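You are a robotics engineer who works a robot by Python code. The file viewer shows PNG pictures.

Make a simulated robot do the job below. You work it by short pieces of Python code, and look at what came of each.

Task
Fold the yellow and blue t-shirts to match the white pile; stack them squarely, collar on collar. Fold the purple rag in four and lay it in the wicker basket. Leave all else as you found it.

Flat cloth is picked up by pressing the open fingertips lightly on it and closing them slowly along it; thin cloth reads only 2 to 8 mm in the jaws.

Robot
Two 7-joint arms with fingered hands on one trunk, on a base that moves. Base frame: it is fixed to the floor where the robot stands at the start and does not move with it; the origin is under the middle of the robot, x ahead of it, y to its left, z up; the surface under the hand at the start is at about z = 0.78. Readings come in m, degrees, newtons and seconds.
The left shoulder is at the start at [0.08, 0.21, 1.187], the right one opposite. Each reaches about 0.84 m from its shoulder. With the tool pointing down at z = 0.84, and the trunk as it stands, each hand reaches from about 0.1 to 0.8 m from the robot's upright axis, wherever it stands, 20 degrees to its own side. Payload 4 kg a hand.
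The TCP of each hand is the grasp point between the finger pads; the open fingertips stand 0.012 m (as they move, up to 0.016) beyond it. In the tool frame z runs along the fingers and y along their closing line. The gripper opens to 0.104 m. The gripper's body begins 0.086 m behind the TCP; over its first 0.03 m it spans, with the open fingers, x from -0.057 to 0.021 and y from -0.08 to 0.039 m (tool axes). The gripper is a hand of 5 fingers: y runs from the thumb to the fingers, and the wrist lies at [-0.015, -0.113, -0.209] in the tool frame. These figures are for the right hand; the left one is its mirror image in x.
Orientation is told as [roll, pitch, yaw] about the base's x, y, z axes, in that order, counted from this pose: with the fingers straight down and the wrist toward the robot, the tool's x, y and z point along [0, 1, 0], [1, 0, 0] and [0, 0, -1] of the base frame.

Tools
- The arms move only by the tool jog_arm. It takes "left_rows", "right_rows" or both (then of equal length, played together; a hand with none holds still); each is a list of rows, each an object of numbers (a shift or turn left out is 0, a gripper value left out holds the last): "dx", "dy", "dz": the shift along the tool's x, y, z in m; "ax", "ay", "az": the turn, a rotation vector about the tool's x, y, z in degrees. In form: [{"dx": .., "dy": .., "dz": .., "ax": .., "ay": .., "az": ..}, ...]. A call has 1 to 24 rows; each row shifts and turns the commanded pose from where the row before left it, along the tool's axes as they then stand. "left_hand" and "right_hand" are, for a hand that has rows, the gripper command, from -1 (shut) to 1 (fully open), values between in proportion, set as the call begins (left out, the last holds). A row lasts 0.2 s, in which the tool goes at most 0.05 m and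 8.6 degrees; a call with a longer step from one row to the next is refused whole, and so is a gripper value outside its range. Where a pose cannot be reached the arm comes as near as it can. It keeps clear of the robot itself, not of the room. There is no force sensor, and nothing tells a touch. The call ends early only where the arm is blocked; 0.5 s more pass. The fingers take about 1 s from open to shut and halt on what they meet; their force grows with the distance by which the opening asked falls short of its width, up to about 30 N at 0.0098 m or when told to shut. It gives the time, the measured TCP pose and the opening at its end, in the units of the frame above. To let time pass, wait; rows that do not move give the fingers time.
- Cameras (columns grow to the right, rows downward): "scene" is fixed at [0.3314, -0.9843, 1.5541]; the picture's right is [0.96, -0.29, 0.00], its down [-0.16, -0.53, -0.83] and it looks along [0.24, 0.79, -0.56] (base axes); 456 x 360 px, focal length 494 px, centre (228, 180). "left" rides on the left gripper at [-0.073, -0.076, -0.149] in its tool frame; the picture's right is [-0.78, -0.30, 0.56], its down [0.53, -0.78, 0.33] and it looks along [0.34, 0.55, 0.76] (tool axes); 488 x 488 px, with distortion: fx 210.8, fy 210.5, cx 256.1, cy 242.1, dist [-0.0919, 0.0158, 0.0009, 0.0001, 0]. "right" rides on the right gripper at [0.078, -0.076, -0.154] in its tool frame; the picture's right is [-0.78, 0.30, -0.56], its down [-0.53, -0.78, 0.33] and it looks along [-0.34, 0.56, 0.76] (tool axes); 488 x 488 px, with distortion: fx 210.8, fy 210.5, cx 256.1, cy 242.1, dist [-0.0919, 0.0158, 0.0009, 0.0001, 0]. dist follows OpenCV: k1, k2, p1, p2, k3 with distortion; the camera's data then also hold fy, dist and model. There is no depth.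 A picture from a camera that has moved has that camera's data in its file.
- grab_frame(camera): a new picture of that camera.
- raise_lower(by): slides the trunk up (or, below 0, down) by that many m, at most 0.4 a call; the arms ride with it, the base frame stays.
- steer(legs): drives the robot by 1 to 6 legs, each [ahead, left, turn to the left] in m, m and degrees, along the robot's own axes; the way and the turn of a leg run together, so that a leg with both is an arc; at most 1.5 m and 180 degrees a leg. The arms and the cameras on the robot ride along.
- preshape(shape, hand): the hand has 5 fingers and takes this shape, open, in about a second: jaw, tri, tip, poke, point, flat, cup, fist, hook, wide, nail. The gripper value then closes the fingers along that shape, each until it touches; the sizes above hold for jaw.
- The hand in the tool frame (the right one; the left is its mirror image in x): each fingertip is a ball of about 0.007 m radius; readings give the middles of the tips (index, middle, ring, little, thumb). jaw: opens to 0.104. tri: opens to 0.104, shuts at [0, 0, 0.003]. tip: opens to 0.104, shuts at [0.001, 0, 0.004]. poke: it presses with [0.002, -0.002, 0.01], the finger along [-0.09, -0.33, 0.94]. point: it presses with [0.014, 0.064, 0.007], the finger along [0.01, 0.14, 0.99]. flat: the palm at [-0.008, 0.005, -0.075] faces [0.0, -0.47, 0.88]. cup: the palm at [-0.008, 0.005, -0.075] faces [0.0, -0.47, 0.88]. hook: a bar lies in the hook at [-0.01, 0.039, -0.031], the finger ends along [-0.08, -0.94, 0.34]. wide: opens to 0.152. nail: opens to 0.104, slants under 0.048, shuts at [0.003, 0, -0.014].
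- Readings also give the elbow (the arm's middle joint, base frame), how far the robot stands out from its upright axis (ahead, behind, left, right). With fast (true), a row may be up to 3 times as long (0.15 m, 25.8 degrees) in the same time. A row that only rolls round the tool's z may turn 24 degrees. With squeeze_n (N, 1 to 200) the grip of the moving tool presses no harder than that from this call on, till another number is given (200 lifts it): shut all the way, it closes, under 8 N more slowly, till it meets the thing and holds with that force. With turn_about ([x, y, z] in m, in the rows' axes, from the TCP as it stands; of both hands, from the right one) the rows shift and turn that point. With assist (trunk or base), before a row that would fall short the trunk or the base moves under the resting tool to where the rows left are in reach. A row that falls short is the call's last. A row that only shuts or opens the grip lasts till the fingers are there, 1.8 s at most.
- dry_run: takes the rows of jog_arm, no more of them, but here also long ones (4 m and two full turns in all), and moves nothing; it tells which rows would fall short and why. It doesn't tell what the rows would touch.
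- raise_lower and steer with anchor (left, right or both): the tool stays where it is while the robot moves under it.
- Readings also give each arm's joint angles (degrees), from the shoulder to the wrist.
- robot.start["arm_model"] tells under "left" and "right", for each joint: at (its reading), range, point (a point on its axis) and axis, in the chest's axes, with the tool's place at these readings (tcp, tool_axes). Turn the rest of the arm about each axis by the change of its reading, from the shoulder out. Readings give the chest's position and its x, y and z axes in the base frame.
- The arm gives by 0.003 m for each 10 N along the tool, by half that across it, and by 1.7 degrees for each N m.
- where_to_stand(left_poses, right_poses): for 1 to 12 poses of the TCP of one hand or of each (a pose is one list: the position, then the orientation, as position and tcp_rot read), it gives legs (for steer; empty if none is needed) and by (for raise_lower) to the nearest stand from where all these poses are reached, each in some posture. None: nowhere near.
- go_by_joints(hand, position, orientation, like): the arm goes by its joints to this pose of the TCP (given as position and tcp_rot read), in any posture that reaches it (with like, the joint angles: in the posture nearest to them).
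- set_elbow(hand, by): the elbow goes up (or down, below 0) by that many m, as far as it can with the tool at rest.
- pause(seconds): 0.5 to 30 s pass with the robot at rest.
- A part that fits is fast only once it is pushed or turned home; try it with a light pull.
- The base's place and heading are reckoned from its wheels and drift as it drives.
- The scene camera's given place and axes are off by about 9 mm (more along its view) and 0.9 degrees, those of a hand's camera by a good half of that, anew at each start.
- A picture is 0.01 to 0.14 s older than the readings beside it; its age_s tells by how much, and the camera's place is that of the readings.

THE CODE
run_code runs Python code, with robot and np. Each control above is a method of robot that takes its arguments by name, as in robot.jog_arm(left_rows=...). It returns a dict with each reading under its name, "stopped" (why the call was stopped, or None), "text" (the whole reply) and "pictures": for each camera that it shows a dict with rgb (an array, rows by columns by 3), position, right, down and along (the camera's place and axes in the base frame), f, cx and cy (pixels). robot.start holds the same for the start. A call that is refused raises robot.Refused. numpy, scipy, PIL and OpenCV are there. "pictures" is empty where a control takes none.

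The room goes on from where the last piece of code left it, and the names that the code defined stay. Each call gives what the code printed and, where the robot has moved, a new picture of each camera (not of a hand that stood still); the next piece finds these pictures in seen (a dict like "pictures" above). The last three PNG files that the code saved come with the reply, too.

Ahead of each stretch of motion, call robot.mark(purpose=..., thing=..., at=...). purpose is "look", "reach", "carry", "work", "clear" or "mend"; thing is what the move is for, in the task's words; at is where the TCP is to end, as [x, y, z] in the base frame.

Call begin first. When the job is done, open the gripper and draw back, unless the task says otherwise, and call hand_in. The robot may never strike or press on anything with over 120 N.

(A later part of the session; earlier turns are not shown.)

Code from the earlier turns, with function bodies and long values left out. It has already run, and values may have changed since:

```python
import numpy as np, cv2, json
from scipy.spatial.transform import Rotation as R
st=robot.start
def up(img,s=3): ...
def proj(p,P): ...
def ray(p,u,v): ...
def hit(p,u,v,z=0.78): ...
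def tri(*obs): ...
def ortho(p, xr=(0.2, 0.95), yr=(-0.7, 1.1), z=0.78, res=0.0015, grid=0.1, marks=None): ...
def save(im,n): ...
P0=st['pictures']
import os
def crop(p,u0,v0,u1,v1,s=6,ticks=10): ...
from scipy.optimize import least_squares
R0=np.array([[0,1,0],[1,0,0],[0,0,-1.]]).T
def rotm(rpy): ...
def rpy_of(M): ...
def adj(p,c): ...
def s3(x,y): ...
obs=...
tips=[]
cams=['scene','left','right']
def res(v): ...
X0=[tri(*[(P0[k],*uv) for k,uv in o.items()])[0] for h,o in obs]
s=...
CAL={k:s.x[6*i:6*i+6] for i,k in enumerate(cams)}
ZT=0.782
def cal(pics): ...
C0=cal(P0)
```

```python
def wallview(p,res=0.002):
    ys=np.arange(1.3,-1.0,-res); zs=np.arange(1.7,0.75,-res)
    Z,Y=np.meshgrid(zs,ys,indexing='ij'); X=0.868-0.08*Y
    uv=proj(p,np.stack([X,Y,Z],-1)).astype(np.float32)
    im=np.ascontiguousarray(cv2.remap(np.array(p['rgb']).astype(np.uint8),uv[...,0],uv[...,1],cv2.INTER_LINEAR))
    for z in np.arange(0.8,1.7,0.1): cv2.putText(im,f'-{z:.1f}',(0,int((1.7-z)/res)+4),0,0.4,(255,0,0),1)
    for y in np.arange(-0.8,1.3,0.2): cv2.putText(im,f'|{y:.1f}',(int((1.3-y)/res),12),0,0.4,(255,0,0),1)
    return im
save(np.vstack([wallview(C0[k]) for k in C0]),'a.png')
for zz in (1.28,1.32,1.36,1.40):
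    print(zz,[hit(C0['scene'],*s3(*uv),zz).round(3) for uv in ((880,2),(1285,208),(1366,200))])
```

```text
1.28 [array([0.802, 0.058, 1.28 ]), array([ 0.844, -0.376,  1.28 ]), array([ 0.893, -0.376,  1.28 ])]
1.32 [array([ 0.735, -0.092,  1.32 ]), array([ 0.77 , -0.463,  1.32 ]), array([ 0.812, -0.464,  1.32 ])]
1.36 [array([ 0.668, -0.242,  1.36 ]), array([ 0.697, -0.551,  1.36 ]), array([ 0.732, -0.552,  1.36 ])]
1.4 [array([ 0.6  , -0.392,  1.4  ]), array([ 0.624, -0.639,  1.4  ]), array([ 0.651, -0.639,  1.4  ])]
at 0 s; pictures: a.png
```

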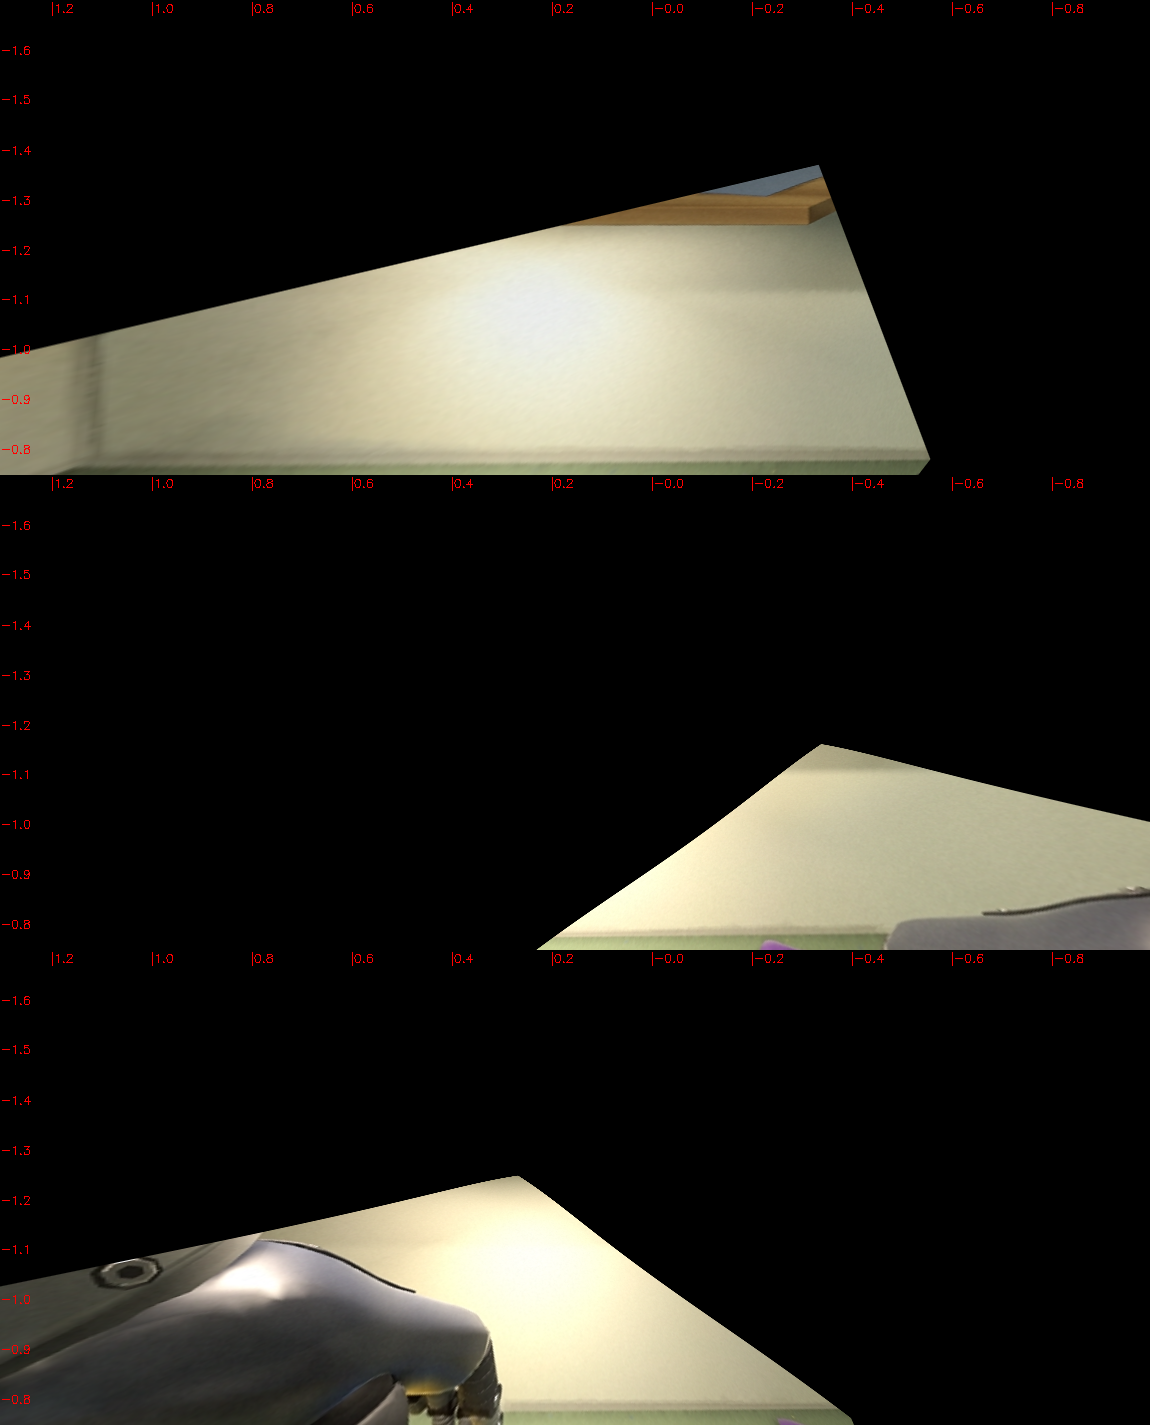

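```python
AM=st['arm_model']
def _rot(a,t):
    a=a/np.linalg.norm(a); K=np.array([[0,-a[2],a[1]],[a[2],0,-a[0]],[-a[1],a[0],0]]); return np.eye(3)+np.sin(t)*K+(1-np.cos(t))*K@K
def fk(h,q):
    m=AM[h]; Rm=np.eye(3); t=np.zeros(3); pts=[];axs=[]
    for i in range(7):
        a=np.array(m['axis'][i]);p=np.array(m['point'][i])
        pts.append(Rm@p+t); axs.append(Rm@a)
        Ri=_rot(a,np.radians(q[i]-m['at'][i])); t=t+Rm@(p-Ri@p); Rm=Rm@Ri
    return Rm@np.array(m['tcp'])+t, Rm@np.array(m['tool_axes']).T, np.array(pts), np.array(axs)
def ik(h,pos,M,base,q0,it=60):
    # base=(x,y,heading,chest z)
    Rb=R.from_euler('z',base[2],degrees=True).as_matrix(); o=np.array([base[0]+.006,base[1],base[3]])
    p=Rb.T@(np.array(pos)-o); Mt=Rb.T@M; q=np.array(q0,float); rg=np.array(AM[h]['range'])
    for k in range(it):
        x,Mx,pts,axs=fk(h,q); e=np.r_[p-x,0.25*R.from_matrix(Mt@Mx.T).as_rotvec()]
        if np.linalg.norm(e)<2e-4: break
        J=np.vstack([np.cross(axs,x-pts).T,0.25*axs.T])
        w=np.ones(7)
        for _ in range(2):
            dq=w*((J*w).T@np.linalg.solve((J*w)@(J*w).T+4e-4*np.eye(6),e))
            w=np.where(((q<=rg[:,0]+1.01)&(dq<0))|((q>=rg[:,1]-1.01)&(dq>0)),0,w)
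        dq=np.degrees(dq); dq*=min(1,15/(np.abs(dq).max()+1e-9))
        q=np.clip(q+dq,rg[:,0]+1,rg[:,1]-1)
    x,Mx,pts,axs=fk(h,q)
    return q,np.linalg.norm(e),(pts@Rb.T+o)
def tool(yaw,tilt=0,side=0):
    # tilt>0: fingers lean away from the wrist side; side: lean about the closing line
    return R.from_euler('z',yaw,degrees=True).as_matrix()@R.from_euler('y',-tilt,degrees=True).as_matrix()@R.from_euler('x',side,degrees=True).as_matrix()@R0
def chain(h,poses,base,q=None,n=5,verbose=True):
    q=np.array(AM[h]['at']) if q is None else q; prev=None
    for ps in poses:
        ps=np.array(list(ps)+[0]*(6-len(ps)),float)
        for s in (np.linspace(0,1,n+1)[1:] if prev is not None else [1]):
            c=ps if prev is None else prev+(ps-prev)*s
            q,e,pts=ik(h,c[:3],tool(*c[3:]),base,q)
        prev=ps
        if verbose: print(h[0],ps.round(2),'err %.3f'%e,q.round(0),'elb',pts[3].round(2),'wr',pts[5].round(2))
    return q
for base in ((-0.025,0.27,5,1.187),):
    print(base)
    chain('left',[(.5,.45,1.0,0),(.683,.251,.795,-56),(.683,.251,.795,-56,10),(.55,.22,1.05,-60,10),(.53,.2,1.2,-60,30),(.6,.45,1.05,-70,20),(.61,.62,.8,-70,10),(.61,.62,.8,-45,10)],base)
    chain('right',[(.5,.0,.92,0),(.40,.219,.795,70),(.27,.2,1.05,70,10),(.25,.18,1.2,70,30),(.32,.42,1.05,70,20),(.33,.6,.8,70,10)],base)
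    print('folds')
    chain('left',[(.5,.45,1.0,0),(.73,.55,.795,0),(.73,.55,.795,0,15),(.4,.52,.81,0,15),(.24,.5,.795,0),(.55,.52,.81,0,-20)],base)
    chain('right',[(.5,.0,.92,0),(.67,.27,.795,0),(.67,.27,.795,20,15),(.5,.26,.81,0,15),(.34,.24,.795,0),(.5,.26,.81,0,-20)],base)
```

```text
(-0.025, 0.27, 5, 1.187)
l [0.5  0.45 1.   0.   0.   0.  ] err 0.000 [  -6.   43.   -3.  102.   -0. -107.    4.] elb [0.23 0.48 0.95] wr [0.39 0.47 1.21]
l [  0.68   0.25   0.8  -56.     0.     0.  ] err 0.028 [-18.  71.  -3.   3.  35. -46. -59.] elb [0.31 0.43 1.07] wr [0.6  0.36 1.01]
l [  0.68   0.25   0.8  -56.    10.     0.  ] err 0.016 [-16.  68.   5.   3.  43. -43. -72.] elb [0.31 0.43 1.06] wr [0.59 0.38 0.98]
l [  0.55   0.22   1.05 -60.    10.     0.  ] err 0.000 [-19.  61.  -3.  69.  33. -92. -30.] elb [0.29 0.42 1.03] wr [0.49 0.36 1.24]
l [  0.53   0.2    1.2  -60.    30.     0.  ] err 0.000 [-22.  69.   3.  79.  39. -91. -24.] elb [0.3  0.41 1.06] wr [0.44 0.38 1.32]
l [  0.6    0.45   1.05 -70.    20.     0.  ] err 0.000 [   7.   68.    8.   48.   51. -102.  -67.] elb [0.31 0.54 1.06] wr [0.55 0.62 1.21]
l [  0.61   0.62   0.8  -70.    10.     0.  ] err 0.026 [  22.   70.    3.    3.   44.  -80. -108.] elb [0.28 0.61 1.07] wr [0.54 0.75 1.  ]
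l [  0.61   0.62   0.8  -45.    10.     0.  ] err 0.000 [ 22.  56.   4.  27.  44. -73. -84.] elb [0.25 0.59 1.  ] wr [0.52 0.74 0.99]
r [0.5  0.   0.92 0.   0.   0.  ] err 0.000 [ 11.  27.  11. 107.   6. -97. -15.] elb [0.19 0.06 0.91] wr [ 0.39 -0.02  1.13]
r [ 0.4   0.22  0.8  70.    0.    0.  ] err 0.000 [ -1.   8.  -2. 100.  33. -90. -57.] elb [0.1  0.07 0.89] wr [0.38 0.11 1.  ]
r [ 0.27  0.2   1.05 70.   10.    0.  ] err 0.000 [  38.   42.  -29.  140.   82. -114.    2.] elb [ 0.23 -0.04  0.95] wr [0.23 0.06 1.24]
r [ 0.25  0.18  1.2  70.   30.    0.  ] err 0.000 [  42.   66.   -2.  134.  113. -105.   19.] elb [ 0.29 -0.1   1.05] wr [ 0.19 -0.02  1.32]
r [ 0.32  0.42  1.05 70.   20.    0.  ] err 0.000 [  7.  50. -54. 119.  43. -81.  16.] elb [0.3  0.04 0.99] wr [0.27 0.25 1.21]
r [ 0.33  0.6   0.8  70.   10.    0.  ] err 0.000 [-25.  46. -63.  64.  27. -44.  18.] elb [0.27 0.16 0.97] wr [0.29 0.46 0.99]
folds
l [0.5  0.45 1.   0.   0.   0.  ] err 0.000 [  -6.   43.   -3.  102.   -0. -107.    4.] elb [0.23 0.48 0.95] wr [0.39 0.47 1.21]
l [0.73 0.55 0.8  0.   0.   0.  ] err 0.010 [  3.  71.   1.   3.   7. -36. -12.] elb [0.31 0.52 1.07] wr [0.6  0.56 1.  ]
l [ 0.73  0.55  0.8   0.   15.    0.  ] err 0.000 [  3.  55.   4.  26.  12. -30. -19.] elb [0.27 0.52 1.  ] wr [0.57 0.56 0.97]
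l [ 0.4   0.52  0.81  0.   15.    0.  ] err 0.000 [  3. -13.   5. 115.  14. -52. -16.] elb [-0.05  0.47  0.9 ] wr [0.24 0.53 0.98]
l [0.24 0.5  0.8  0.   0.   0.  ] err 0.000 [  4. -40.   5. 133.  12. -57. -15.] elb [-0.17  0.45  0.97] wr [0.13 0.52 1.  ]
l [  0.55   0.52   0.81   0.   -20.     0.  ] err 0.000 [  1.  43.   0.  60.   2. -87.  -6.] elb [0.23 0.51 0.96] wr [0.51 0.54 1.05]
r [0.5  0.   0.92 0.   0.   0.  ] err 0.000 [ 11.  27.  11. 107.   6. -97. -15.] elb [0.19 0.06 0.91] wr [ 0.39 -0.02  1.13]
r [0.67 0.27 0.8  0.   0.   0.  ] err 0.000 [-16.  50.  -2.  41. -14. -57.  26.] elb [0.28 0.14 0.98] wr [0.56 0.25 1.  ]
r [ 0.67  0.27  0.8  20.   15.    0.  ] err 0.000 [ -9.  37.  -4.  55.   5. -40.  -3.] elb [0.24 0.11 0.94] wr [0.52 0.2  0.97]
r [ 0.5   0.26  0.81  0.   15.    0.  ] err 0.000 [-25.   9.  -5.  95. -30. -62.  39.] elb [0.1  0.08 0.89] wr [0.34 0.24 0.98]
r [0.34 0.24 0.8  0.   0.   0.  ] err 0.000 [-31.  -8. -10. 116. -27. -81.  43.] elb [0.03 0.03 0.89] wr [0.23 0.22 1.  ]
r [  0.5    0.26   0.81   0.   -20.     0.  ] err 0.000 [-20.  34.   1.  75.  -7. -94.  23.] elb [0.21 0.13 0.93] wr [0.46 0.24 1.05]
at 0 s; pictures: none, as the robot has not moved
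```

```python
from scipy.interpolate import PchipInterpolator, CubicSpline
from scipy.spatial.transform import Slerp
H=('left','right'); LAST=dict(st); CMD={}; LOG=[]
def sync(r=None,hs=H):
    r=r or LAST
    for h in hs: CMD[h]=(np.array(r[h+'_position'],float),rotm(r[h+'_tcp_rot']))
sync()
def G(w): return float(np.clip(2*w/0.104-1,-1,1))
def W(x,y,z,yaw=0,tilt=0,side=0): return (np.array([x,y,z],float),tool(yaw,tilt,side))
def plan(way,v=0.04,w=7.0,ease=True,start=None,lin=False):
    # way: {hand:[(pos,M),...]} equal lengths -> poses per row
    hs=list(way); n=len(way[hs[0]]); start=start or CMD
    P={h:np.array([start[h][0]]+[a[0] for a in way[h]]) for h in hs}
    Q={h:R.from_matrix(np.array([start[h][1]]+[a[1] for a in way[h]])) for h in hs}
    vs=np.broadcast_to(v,(n,))
    dt=[max(max(np.linalg.norm(P[h][i+1]-P[h][i])/vs[i],np.degrees((Q[h][i].inv()*Q[h][i+1]).magnitude())/w,0.05) for h in hs) for i in range(n)]
    T=np.r_[0,np.cumsum(dt)]
    N=max(1,int(np.ceil(T[-1]+(1 if ease and T[-1]>2 else 0))))
    while True:
        wts=np.ones(N)
        if ease and N>2: wts[0]=wts[-1]=0.5
        ts=np.clip(np.cumsum(wts)/wts.sum()*T[-1],0,T[-1]); out={}; ok=True
        for h in hs:
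            pp=np.stack([np.interp(ts,T,P[h][:,k]) for k in range(3)],1) if (lin or n==1) else PchipInterpolator(T,P[h])(ts)
            qq=Slerp(T,Q[h])(ts).as_matrix(); out[h]=list(zip(pp,qq))
            prev=start[h]
            for a in out[h]:
                if np.linalg.norm(a[0]-prev[0])>0.0495 or np.degrees(R.from_matrix(prev[1].T@a[1]).magnitude())>8.5: ok=False
                prev=a
        if ok: return out
        N+=1
def rows_of(poses,start):
    rows=[];p,M=start
    for q,Mq in poses:
        d=M.T@(q-p); a=np.degrees(R.from_matrix(M.T@Mq).as_rotvec())
        rows.append(dict(dx=float(d[0]),dy=float(d[1]),dz=float(d[2]),ax=float(a[0]),ay=float(a[1]),az=float(a[2]))); p,M=q,Mq
    return rows
def report(r,tips=False):
    s=f"t={r['t']:.1f} stop={r.get('stopped')} base={r['robot x, y, heading']} chest z={r['chest position'][2]}"
    for h in H:
        e=np.array(r[h+'_position'])-CMD[h][0]; ea=np.degrees(R.from_matrix(CMD[h][1].T@rotm(r[h+'_tcp_rot'])).magnitude())
        s+=f"\n {h[0]} pos={r[h+'_position']} rot={r[h+'_tcp_rot']} open={r[h+'_opening']} err_mm={(e*1000).round(1)} {ea:.1f}deg elb={r[h+'_elbow']} q={np.round(r[h+'_joint angles']).astype(int).tolist()}"
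        if tips:
            T=np.array(r[h+'_fingertips']); Wd=np.array(r[h+'_position'])+T@rotm(r[h+'_tcp_rot']).T
            s+=f"\n   tips={T.tolist()} z={Wd[:,2].round(4)}"
    print(s)
def took(r):
    global LAST
    LAST=r; LOG.append({k:v for k,v in r.items() if k!='pictures'}); return r
def play(out,grip=None,quiet=False,tips=False,**kw):
    hs=list(out); N=len(out[hs[0]]); k=int(np.ceil(N/24)); cuts=np.linspace(0,N,k+1).round().astype(int)
    for a,b in zip(cuts[:-1],cuts[1:]):
        args={h+'_rows':rows_of(out[h][a:b],CMD[h]) for h in hs}
        if grip and a==0:
            for h in grip: args[h+'_hand']=G(grip[h])
        r=took(robot.jog_arm(**args,**kw))
        for h in hs: CMD[h]=out[h][b-1]
        if r.get('stopped'):
            print('STOPPED',r['text']); report(r,tips); sync(r,hs); raise RuntimeError('stopped')
    if not quiet: report(r,tips)
    return r
def go(left=None,right=None,v=0.04,w=7.0,grip=None,lin=False,ease=True,**kw):
    way={h:x for h,x in (('left',left),('right',right)) if x is not None}
    return play(plan(way,v,w,ease=ease,lin=lin),grip,**kw)
def dry(left=None,right=None):
    args={h+'_rows':rows_of(x,CMD[h]) for h,x in (('left',left),('right',right)) if x is not None}
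    print(robot.dry_run(**args)['text'])
def grip(g,n=1,**kw): return play({h:[CMD[h]]*n for h in g},g,**kw)
def drive(legs,**kw):
    r=took(robot.steer(legs=legs,**kw)); sync(r); report(r); return r
def snap(*ks):
    out={}
    for k in ks or ('scene','left','right'):
        out[k]=adj(robot.grab_frame(camera=k)['pictures'][k],CAL[k])
    return out
base=(-0.019,0.22,0,1.187)
chain('left',[(.5,.41,1.0,0),(.678,.262,.795,-42),(.56,.20,1.05,-45,10),(.56,.18,1.2,-45,30),(.6,.42,1.05,-45,20),(.62,.575,.8,-45,10)],base)
chain('right',[(.5,-.06,.92,0),(.40,.235,.795,65),(.3,.18,1.05,60,10),(.28,.155,1.2,60,30),(.32,.40,1.05,60,20),(.34,.55,.8,65,10)],base)
```

```text
l [0.5  0.41 1.   0.   0.   0.  ] err 0.000 [  -0.   40.   -1.  107.   -0. -111.    1.] elb [0.24 0.43 0.95] wr [0.39 0.43 1.21]
l [  0.68   0.26   0.8  -42.     0.     0.  ] err 0.000 [ -8.  58.  -4.  26.  27. -54. -41.] elb [0.31 0.4  1.01] wr [0.6  0.35 1.  ]
l [  0.56   0.2    1.05 -45.    10.     0.  ] err 0.000 [-12.  55.  -5.  84.  24. -94. -16.] elb [0.29 0.38 1.  ] wr [0.47 0.32 1.24]
l [  0.56   0.18   1.2  -45.    30.     0.  ] err 0.000 [-14.  65.  -1.  89.  28. -90. -12.] elb [0.32 0.37 1.05] wr [0.43 0.33 1.32]
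l [  0.6    0.42   1.05 -45.    20.     0.  ] err 0.000 [ 11.  54.   9.  78.  42. -97. -44.] elb [0.29 0.47 0.99] wr [0.48 0.56 1.21]
l [  0.62   0.57   0.8  -45.    10.     0.  ] err 0.000 [ 27.  54.   9.  31.  40. -77. -85.] elb [0.27 0.53 0.99] wr [0.53 0.69 0.99]
r [ 0.5  -0.06  0.92  0.    0.    0.  ] err 0.000 [  8.  28.   8. 104.   6. -96. -14.] elb [ 0.19 -0.    0.91] wr [ 0.39 -0.08  1.13]
r [ 0.4   0.24  0.8  65.    0.    0.  ] err 0.000 [-13.  12. -10.  96.  26. -80. -40.] elb [0.11 0.02 0.89] wr [0.37 0.13 1.  ]
r [ 0.3   0.18  1.05 60.   10.    0.  ] err 0.000 [  18.   42.  -30.  137.   60. -113.    7.] elb [ 0.24 -0.06  0.95] wr [0.24 0.04 1.24]
r [ 0.28  0.16  1.2  60.   30.    0.  ] err 0.000 [  21.   68.   -3.  135.   89. -113.   26.] elb [ 0.32 -0.09  1.06] wr [ 0.19 -0.03  1.32]
r [ 0.32  0.4   1.05 60.   20.    0.  ] err 0.000 [-10.  51. -52. 114.  28. -85.  26.] elb [0.29 0.04 0.99] wr [0.24 0.24 1.21]
r [ 0.34  0.55  0.8  65.   10.    0.  ] err 0.000 [-33.  47. -60.  59.  23. -44.  23.] elb [0.25 0.11 0.98] wr [0.29 0.41 0.99]
at 0 s; pictures: none, as the robot has not moved
```

```python
robot.mark(purpose='reach',thing='yellow t-shirt',at=[0.49,0.41,1.02])
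r=drive([[-0.02,0.22,0]])
print(r['text'])
```

```text
t=2.3 stop=None base=[-0.0163, 0.2188, 0.1] chest z=1.1873
 l pos=[0.4949, 0.4136, 1.018] rot=[0.0, 0.3, -0.2] open=0.1036 err_mm=[0. 0. 0.] 0.0deg elb=[0.254, 0.431, 0.956] q=[0, 43, 0, 108, 0, -115, 0]
 r pos=[0.5004, -0.0602, 0.9203] rot=[0.0, 0.2, -0.1] open=0.1036 err_mm=[0. 0. 0.] 0.0deg elb=[0.188, -0.005, 0.915] q=[8, 29, 8, 104, 6, -97, -14]
t: 2.3
left_position: [0.4949, 0.4136, 1.018]
left_tcp_rot: [0.0, 0.3, -0.2]
left_opening: 0.1036
left_shape: jaw
left_fingertips: [[-0.0055, 0.0577, 0.002], [0.0111, 0.0591, 0.0046], [0.0281, 0.0602, 0.0], [0.0425, 0.056, -0.0186], [-0.0003, -0.0594, 0.002]]
left_joint angles: [0.2, 43.4, -0.3, 108.1, 0.3, -114.7, 0.2]
left_elbow: [0.254, 0.431, 0.956]
right_position: [0.5004, -0.0602, 0.9203]
right_tcp_rot: [0.0, 0.2, -0.1]
right_opening: 0.1036
right_shape: jaw
right_fingertips: [[0.0054, 0.0579, 0.0033], [-0.0116, 0.0596, 0.0041], [-0.0281, 0.0589, 0.0004], [-0.0432, 0.0572, -0.0195], [0.0004, -0.0594, 0.002]]
right_joint angles: [8.0, 28.8, 8.2, 103.8, 5.9, -96.6, -14.0]
right_elbow: [0.188, -0.005, 0.915]
trunk travel left (down, up): [-0.562, 0.278]
robot x, y, heading: [-0.0163, 0.2188, 0.1]
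stands out: [0.6, 0.27, 0.28, 0.34]
chest position: [-0.0151, 0.2201, 1.1873]
chest axes: [[1.0, -0.0024, -0.0026], [0.0024, 1.0, 0.0003], [0.0026, -0.0003, 1.0]]
at 2 s; pictures: scene, right, left
```

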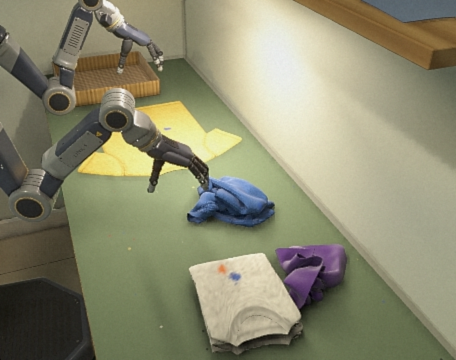

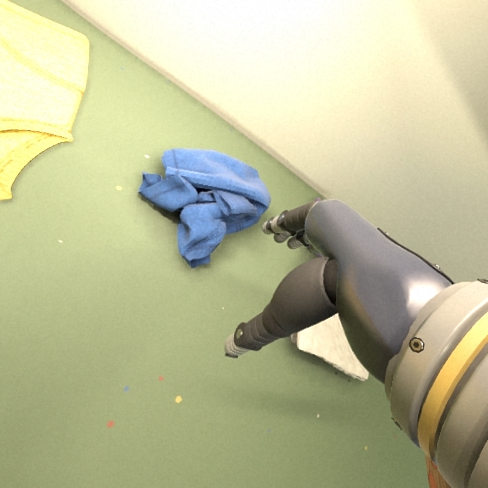

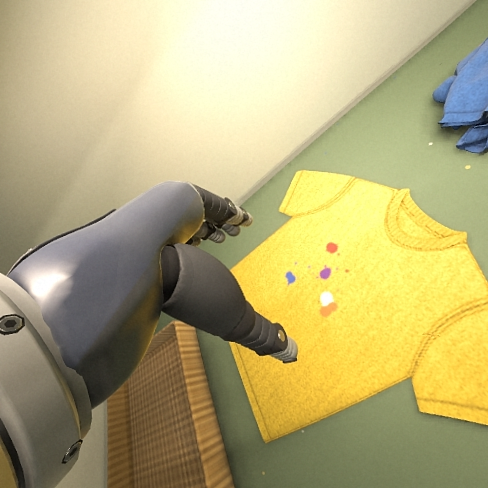

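```python
C1=cal(seen)
print(seen['scene']['position'])
save(ortho(C1['left'],z=ZT+.003,xr=(0.22,0.9),yr=(-0.2,0.8),res=0.0008,grid=0.05),'a.png')
save(ortho(C1['right'],z=ZT+.003,xr=(0.22,0.9),yr=(-0.5,0.5),res=0.0008,grid=0.05),'b.png')
save(ortho(C1['scene'],z=ZT+.003,xr=(0.22,0.9),yr=(-0.2,0.8),res=0.0008,grid=0.05),'c.png')
```

```text
[ 0.3314 -0.9843  1.5541]
at 2 s; pictures: a.png, b.png, c.png
```

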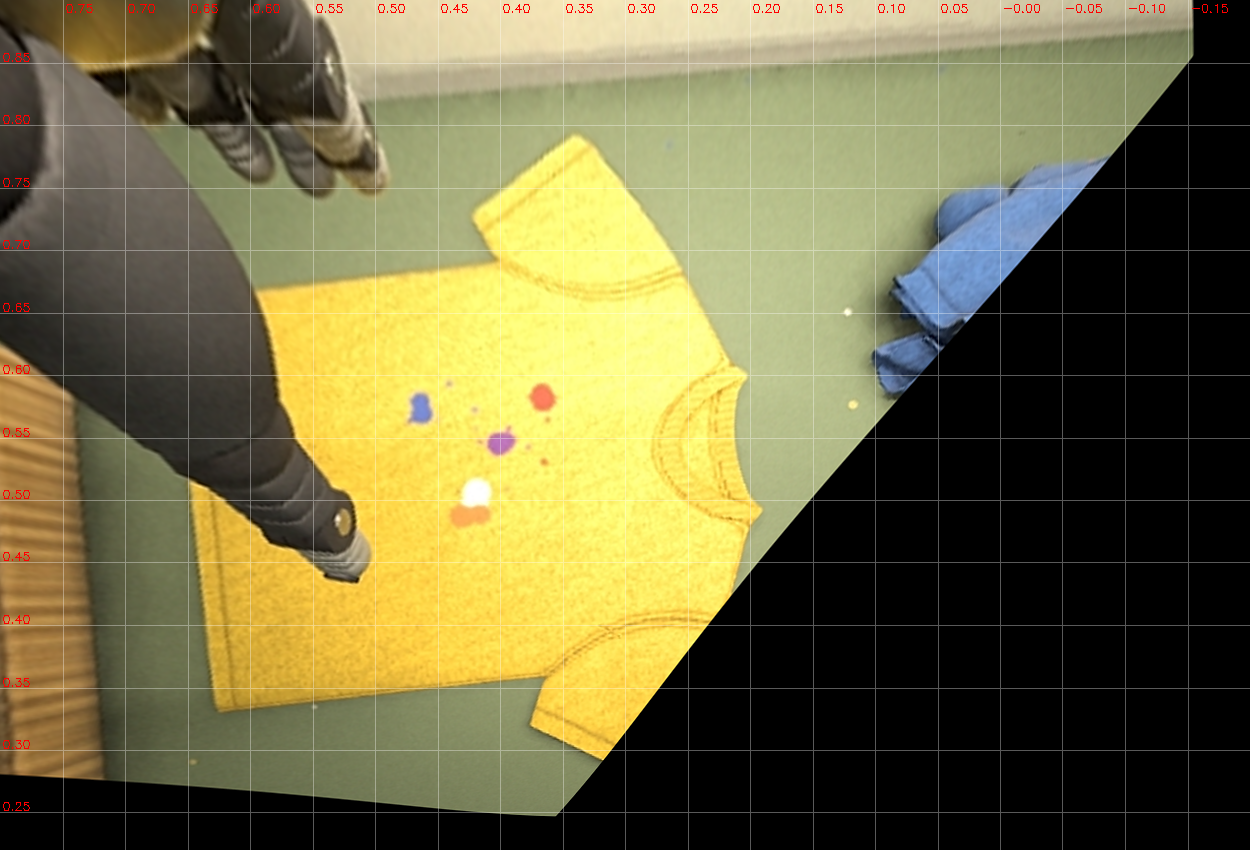

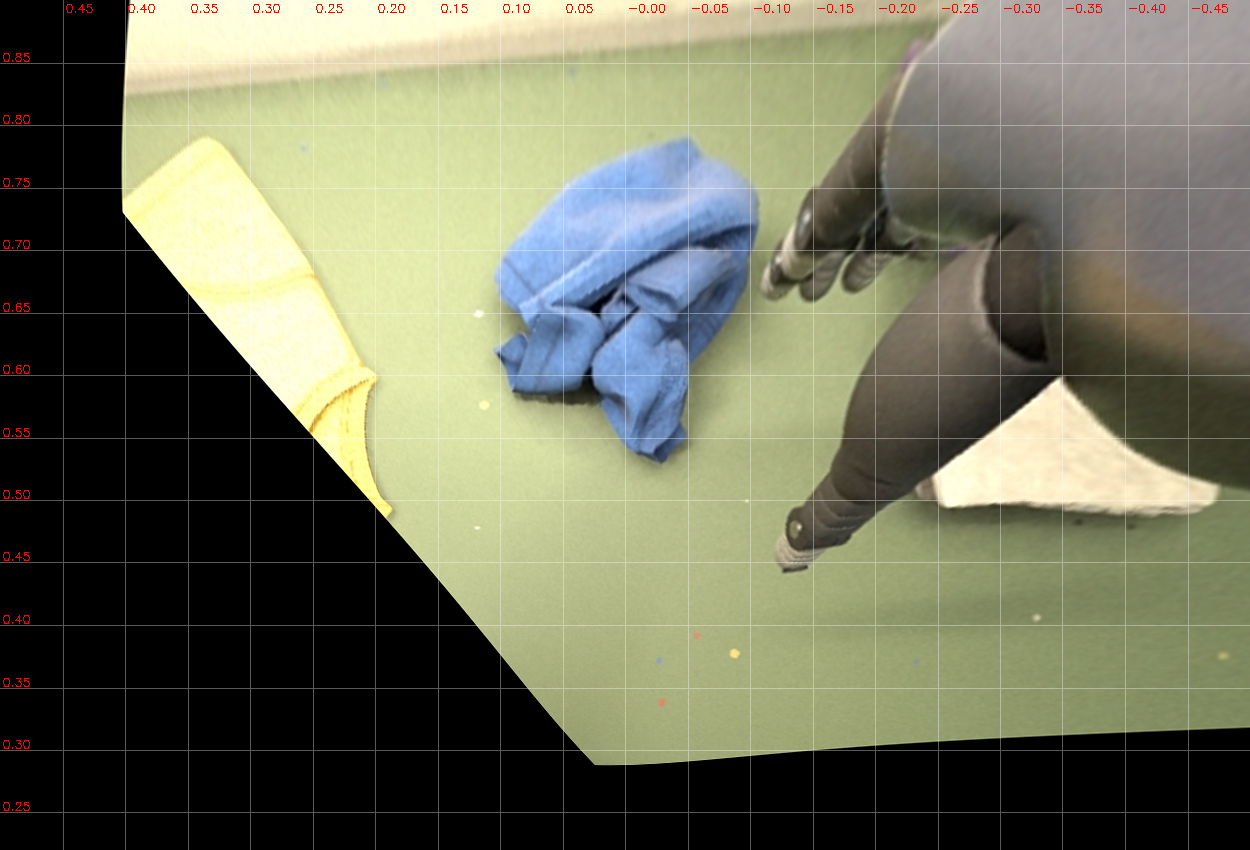

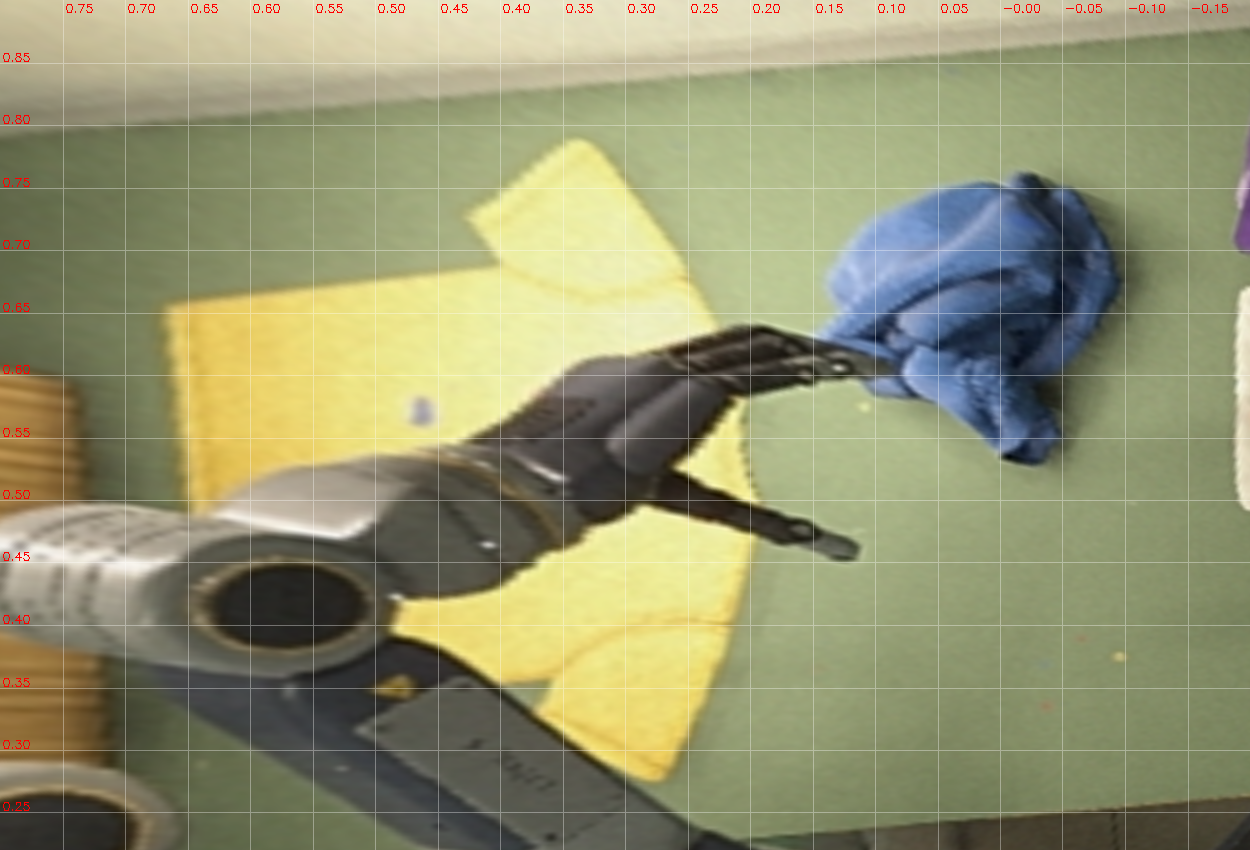

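```python
L=[W(0.655,0.30,0.88,-42),W(0.679,0.280,0.812,-48)]
Rr=[W(0.41,0.21,0.875,60),W(0.402,0.248,0.812,68)]
dry(L,Rr)
robot.mark(purpose='reach',thing='yellow t-shirt shoulders',at=[0.679,0.280,0.797])
r=go(L,Rr,v=[0.045,0.03],w=8,grip={'left':0.045,'right':0.045},tips=True)
```

```text
every row is in reach
left fingertips at the last pose, as now bent (base frame): [[0.712, 0.233, 0.81], [0.726, 0.244, 0.809], [0.739, 0.254, 0.813], [0.748, 0.266, 0.832], [0.639, 0.324, 0.811]]
right fingertips at the last pose, as now bent (base frame): [[0.417, 0.304, 0.809], [0.434, 0.299, 0.808], [0.449, 0.292, 0.812], [0.462, 0.285, 0.831], [0.379, 0.193, 0.81]]
t=5.7 stop=None base=[-0.0162, 0.2187, 0.1] chest z=1.1873
 l pos=[0.6783, 0.2804, 0.8135] rot=[-0.3, 0.0, -48.0] open=0.0448 err_mm=[-0.7  0.4  1.5] 0.3deg elb=[0.312, 0.4071, 1.022] q=[-5, 60, -1, 26, 29, -60, -50]
   tips=[[-0.006, 0.029, 0.0039], [0.011, 0.03, 0.0043], [0.0272, 0.0302, 0.0003], [0.042, 0.0312, -0.0116], [-0.0005, -0.0302, 0.0037]] z=[0.8096 0.8091 0.8131 0.8249 0.8098]
 r pos=[0.4012, 0.2484, 0.8122] rot=[-0.3, 0.2, 68.1] open=0.0451 err_mm=[-0.8  0.4  0.2] 0.4deg elb=[0.124, 0.022, 0.894] q=[-14, 16, -11, 96, 27, -83, -40]
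   tips=[[0.0065, 0.0288, 0.004], [-0.011, 0.0307, 0.0036], [-0.0265, 0.0299, -0.0003], [-0.0428, 0.0321, -0.0118], [0.0, -0.031, 0.0027]] z=[0.8081 0.8086 0.8125 0.8241 0.8096]
at 6 s; pictures: scene, right, left
```

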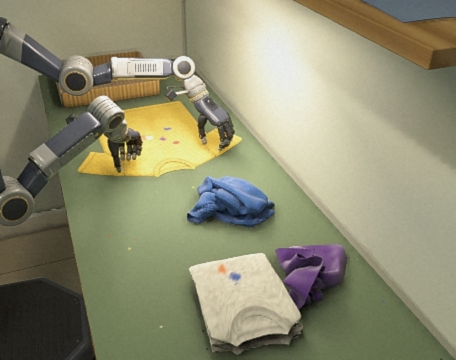

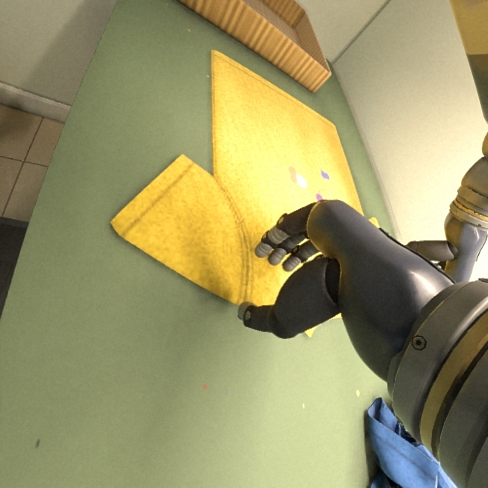

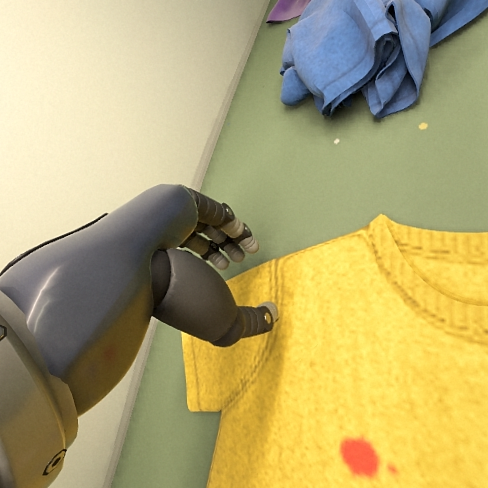

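```python
def setz(h,z): 
    p,M=CMD[h]; return (np.array([p[0],p[1],z]),M)
r=go([setz('left',0.7925)],[setz('right',0.7925)],v=0.007,tips=True)
```

```text
t=7.1 stop=None base=[-0.0162, 0.2187, 0.1] chest z=1.1873
 l pos=[0.678, 0.2799, 0.7936] rot=[-0.4, 0.0, -48.0] open=0.0448 err_mm=[-1.  -0.1  1.1] 0.4deg elb=[0.313, 0.406, 1.023] q=[-5, 61, -1, 22, 30, -57, -52]
   tips=[[-0.006, 0.029, 0.0039], [0.011, 0.03, 0.0043], [0.0272, 0.0302, 0.0003], [0.042, 0.0312, -0.0116], [-0.0005, -0.0302, 0.0037]] z=[0.7897 0.7892 0.7931 0.8049 0.7899]
 r pos=[0.4014, 0.2483, 0.7931] rot=[-0.3, 0.2, 68.1] open=0.0451 err_mm=[-0.6  0.3  0.6] 0.4deg elb=[0.117, 0.02, 0.892] q=[-14, 14, -11, 94, 27, -80, -41]
   tips=[[0.0065, 0.0288, 0.004], [-0.011, 0.0307, 0.0036], [-0.0265, 0.0299, -0.0003], [-0.0428, 0.0321, -0.0118], [0.0, -0.031, 0.0027]] z=[0.789  0.7895 0.7934 0.805  0.7905]
at 7 s; pictures: scene, right, left
```

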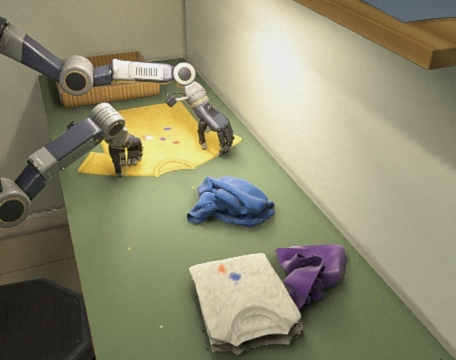

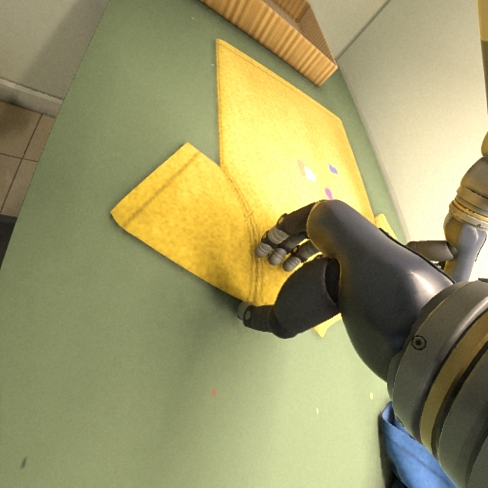

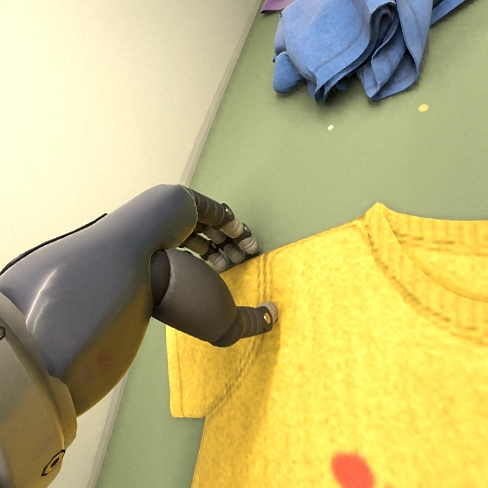

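```python
r=go([setz('left',0.7895)],[setz('right',0.7895)],v=0.007,tips=True)
```

```text
t=7.6 stop=None base=[-0.0162, 0.2187, 0.1] chest z=1.1874
 l pos=[0.6787, 0.28, 0.7924] rot=[-0.3, 0.0, -48.0] open=0.0448 err_mm=[-0.3 -0.   2.9] 0.3deg elb=[0.314, 0.406, 1.025] q=[-5, 61, -1, 21, 30, -56, -53]
   tips=[[-0.006, 0.029, 0.0039], [0.011, 0.03, 0.0043], [0.0272, 0.0302, 0.0003], [0.042, 0.0312, -0.0116], [-0.0005, -0.0302, 0.0037]] z=[0.7885 0.788  0.792  0.8038 0.7887]
 r pos=[0.4011, 0.248, 0.7924] rot=[-0.4, 0.0, 68.1] open=0.0451 err_mm=[-0.9  0.   2.9] 0.4deg elb=[0.116, 0.019, 0.892] q=[-14, 14, -11, 94, 27, -80, -42]
   tips=[[0.0065, 0.0288, 0.004], [-0.011, 0.0307, 0.0036], [-0.0265, 0.0299, -0.0003], [-0.0428, 0.0321, -0.0118], [0.0, -0.031, 0.0027]] z=[0.7884 0.7889 0.7929 0.8045 0.7897]
at 8 s; pictures: scene
```

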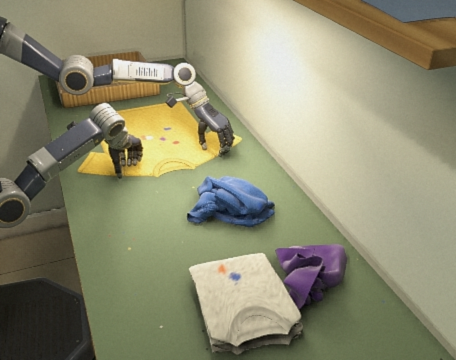

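```python
robot.mark(purpose='work',thing='yellow t-shirt shoulders',at=[0.679,0.280,0.792])
r=grip({'left':0,'right':0},squeeze_n=7,tips=True)
print(r['text'][:600])
```

```text
t=8.9 stop=None base=[-0.0163, 0.2187, 0.1] chest z=1.1874
 l pos=[0.6783, 0.2814, 0.7929] rot=[-0.3, 0.2, -48.0] open=0.0155 err_mm=[-0.7  1.4  3.4] 0.4deg elb=[0.315, 0.406, 1.026] q=[-5, 61, -1, 21, 30, -57, -53]
   tips=[[-0.0057, 0.0074, 0.0037], [0.0107, 0.0127, 0.0037], [0.027, 0.0124, 0.0], [0.0432, 0.0136, -0.0121], [0.0004, -0.0252, 0.004]] z=[0.7892 0.7891 0.7927 0.8047 0.789 ]
 r pos=[0.402, 0.2501, 0.7933] rot=[-0.4, -0.3, 68.1] open=0.0163 err_mm=[0.  2.1 3.8] 0.5deg elb=[0.117, 0.02, 0.892] q=[-14, 14, -11, 94, 28, -80, -42]
   tips=[[0.0065, 0.0175, 0.0053], [-0.0111, 0.0146, 0.0037], [-0.0269, 0.0107, 0.0015], [-0.0433, 0.0139, -0.0118], [0.0006, -0.017, 0.0023]] z=[0.788  0.7898 0.792  0.8055 0.7909]
t: 8.9
left_position: [0.6783, 0.2814, 0.7929]
left_tcp_rot: [-0.3, 0.2, -48.0]
left_opening: 0.0155
left_shape: jaw
left_fingertips: [[-0.0057, 0.0074, 0.0037], [0.0107, 0.0127, 0.0037], [0.027, 0.0124, 0.0], [0.0432, 0.0136, -0.0121], [0.0004, -0.0252, 0.004]]
left_joint angles: [-5.4, 61.2, -0.8, 20.8, 29.7, -56.6, -52.7]
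left_elbow: [0.315, 0.406, 1.026]
right_position: [0.402, 0.2501, 0.7933]
right_tcp_rot: [-0.4, -0.3, 68.1]
right_opening: 0.0163
right_shape: jaw
right_fingertips: [[0.0065, 0.0175, 0.0053], [-0.0111, 0.0146, 0.0037], [-0.0269, 0.0107, 0.0015], [-0.0433, 0.0139, -0.0118],
at 9 s; pictures: scene, right, left
```

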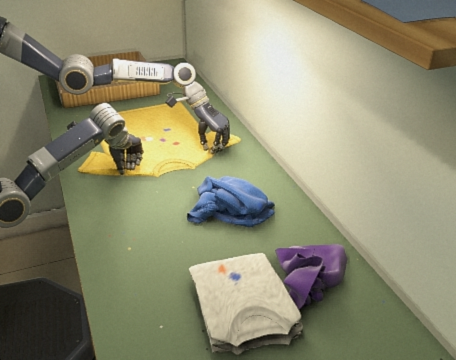

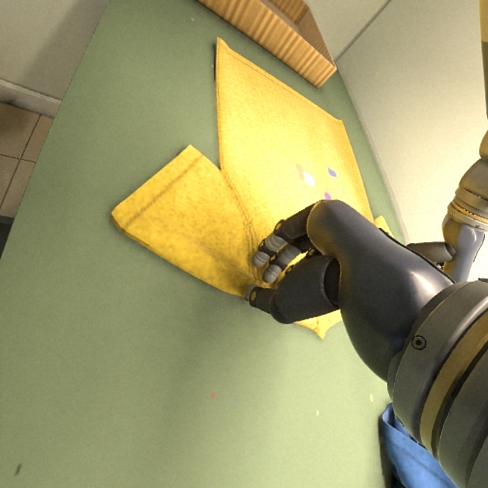

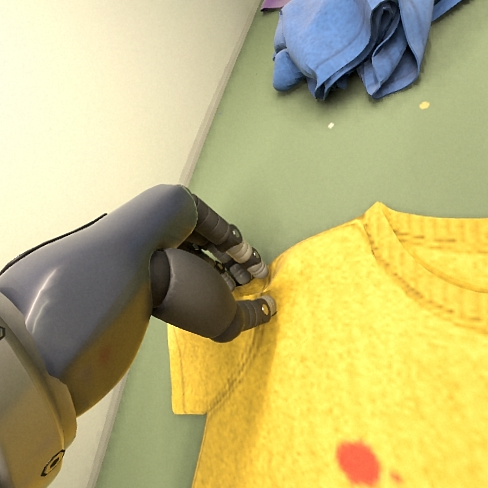

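```python
r=play({h:[setz(h,0.791)]*2 for h in H},{'left':0,'right':0},squeeze_n=25,tips=True)
C=snap('left','right')
save(np.hstack([crop(C['left'],190,210,330,370,4),crop(C['right'],190,210,330,370,4)]),'a.png')
```

```text
t=11.3 stop=None base=[-0.0162, 0.2187, 0.1] chest z=1.1873
 l pos=[0.6782, 0.2799, 0.7931] rot=[-0.4, 0.1, -48.0] open=0.0 err_mm=[-0.8 -0.1  2.1] 0.4deg elb=[0.314, 0.406, 1.024] q=[-6, 61, -1, 22, 30, -57, -52]
   tips=[[-0.0062, -0.002, 0.0016], [0.0108, -0.0022, 0.0028], [0.0265, -0.0004, 0.0009], [0.042, 0.002, -0.0121], [-0.0012, -0.0162, 0.0033]] z=[0.7915 0.7902 0.792  0.8049 0.7898]
 r pos=[0.401, 0.2478, 0.7921] rot=[-0.3, 0.2, 68.1] open=0.0022 err_mm=[-1.  -0.2  1.1] 0.4deg elb=[0.116, 0.02, 0.892] q=[-14, 14, -11, 94, 27, -80, -42]
   tips=[[0.0068, 0.0165, 0.0024], [-0.0121, 0.0055, 0.0032], [-0.0279, 0.0069, -0.0001], [-0.042, 0.0092, -0.012], [0.0004, 0.0027, 0.0012]] z=[0.7896 0.7889 0.7923 0.8043 0.7909]
at 12 s; pictures: scene, right, left, a.png
```

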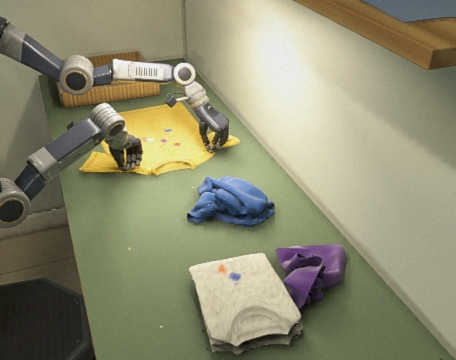

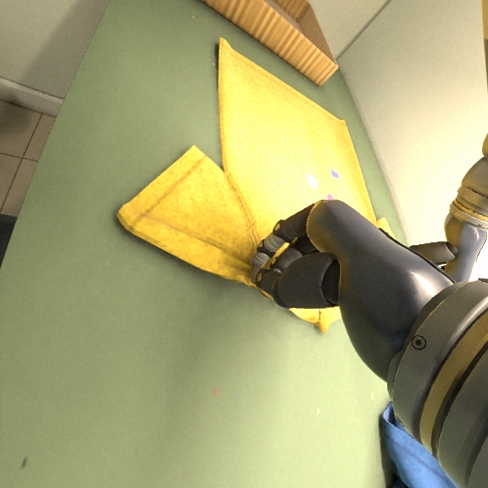

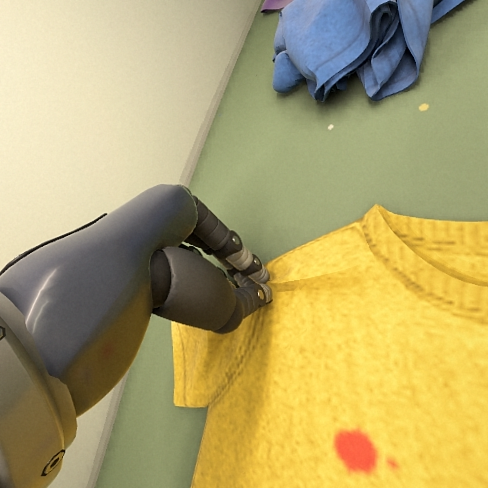

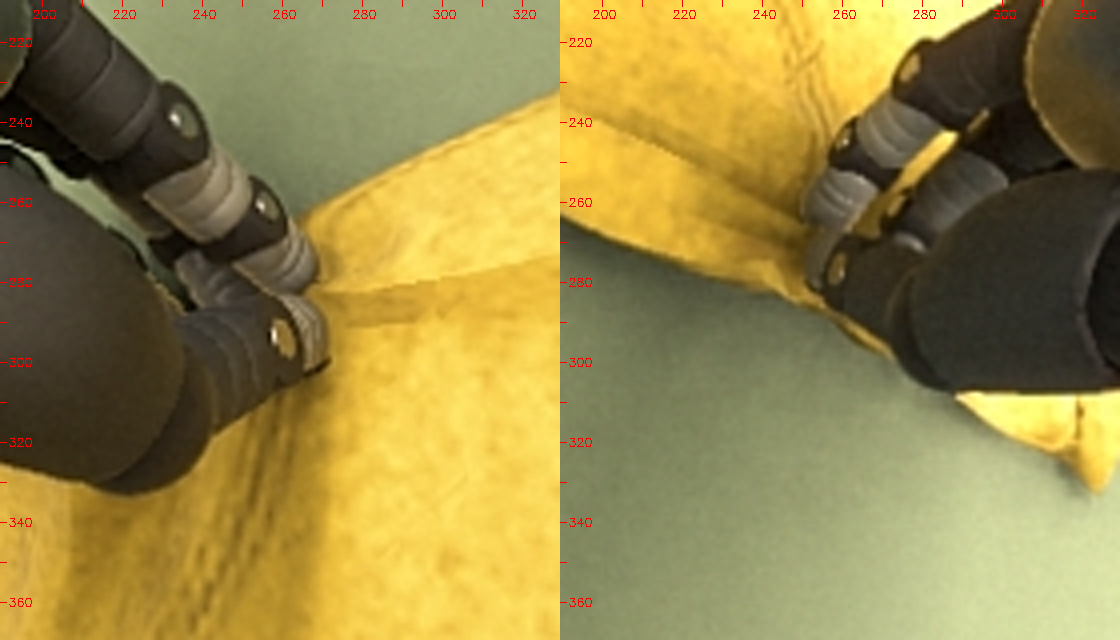

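```python
robot.mark(purpose='carry',thing='yellow t-shirt',at=[0.56,0.18,1.2])
r=go([W(0.672,0.276,0.835,-48)],[W(0.398,0.244,0.835,68)],v=0.015,tips=True)
C=snap()
save(np.hstack([crop(C['left'],190,210,330,370,4),crop(C['right'],190,210,330,370,4)]),'a.png')
save(crop(C['scene'],60,80,280,200,5),'b.png')
```

```text
t=12.8 stop=None base=[-0.0162, 0.2187, 0.1] chest z=1.1873
 l pos=[0.6705, 0.2765, 0.8364] rot=[-0.3, 0.0, -47.9] open=0.0 err_mm=[-1.5  0.5  1.4] 0.3deg elb=[0.307, 0.407, 1.014] q=[-6, 59, -2, 34, 28, -66, -46]
   tips=[[-0.0056, -0.0015, 0.0036], [0.0089, -0.0018, 0.0029], [0.0265, -0.0004, 0.0009], [0.042, 0.002, -0.0121], [-0.0011, -0.0149, 0.0031]] z=[0.8328 0.8335 0.8354 0.8483 0.8333]
 r pos=[0.3974, 0.2439, 0.8353] rot=[-0.3, 0.2, 68.1] open=0.0019 err_mm=[-0.6 -0.1  0.3] 0.4deg elb=[0.13, 0.023, 0.895] q=[-14, 17, -11, 100, 27, -88, -38]
   tips=[[0.0073, 0.0153, 0.003], [-0.0122, 0.0043, 0.0018], [-0.0279, 0.0069, -0.0001], [-0.042, 0.0092, -0.012], [0.002, 0.0038, 0.0004]] z=[0.8322 0.8335 0.8355 0.8475 0.8349]
at 13 s; pictures: scene, right, left, a.png, b.png
```

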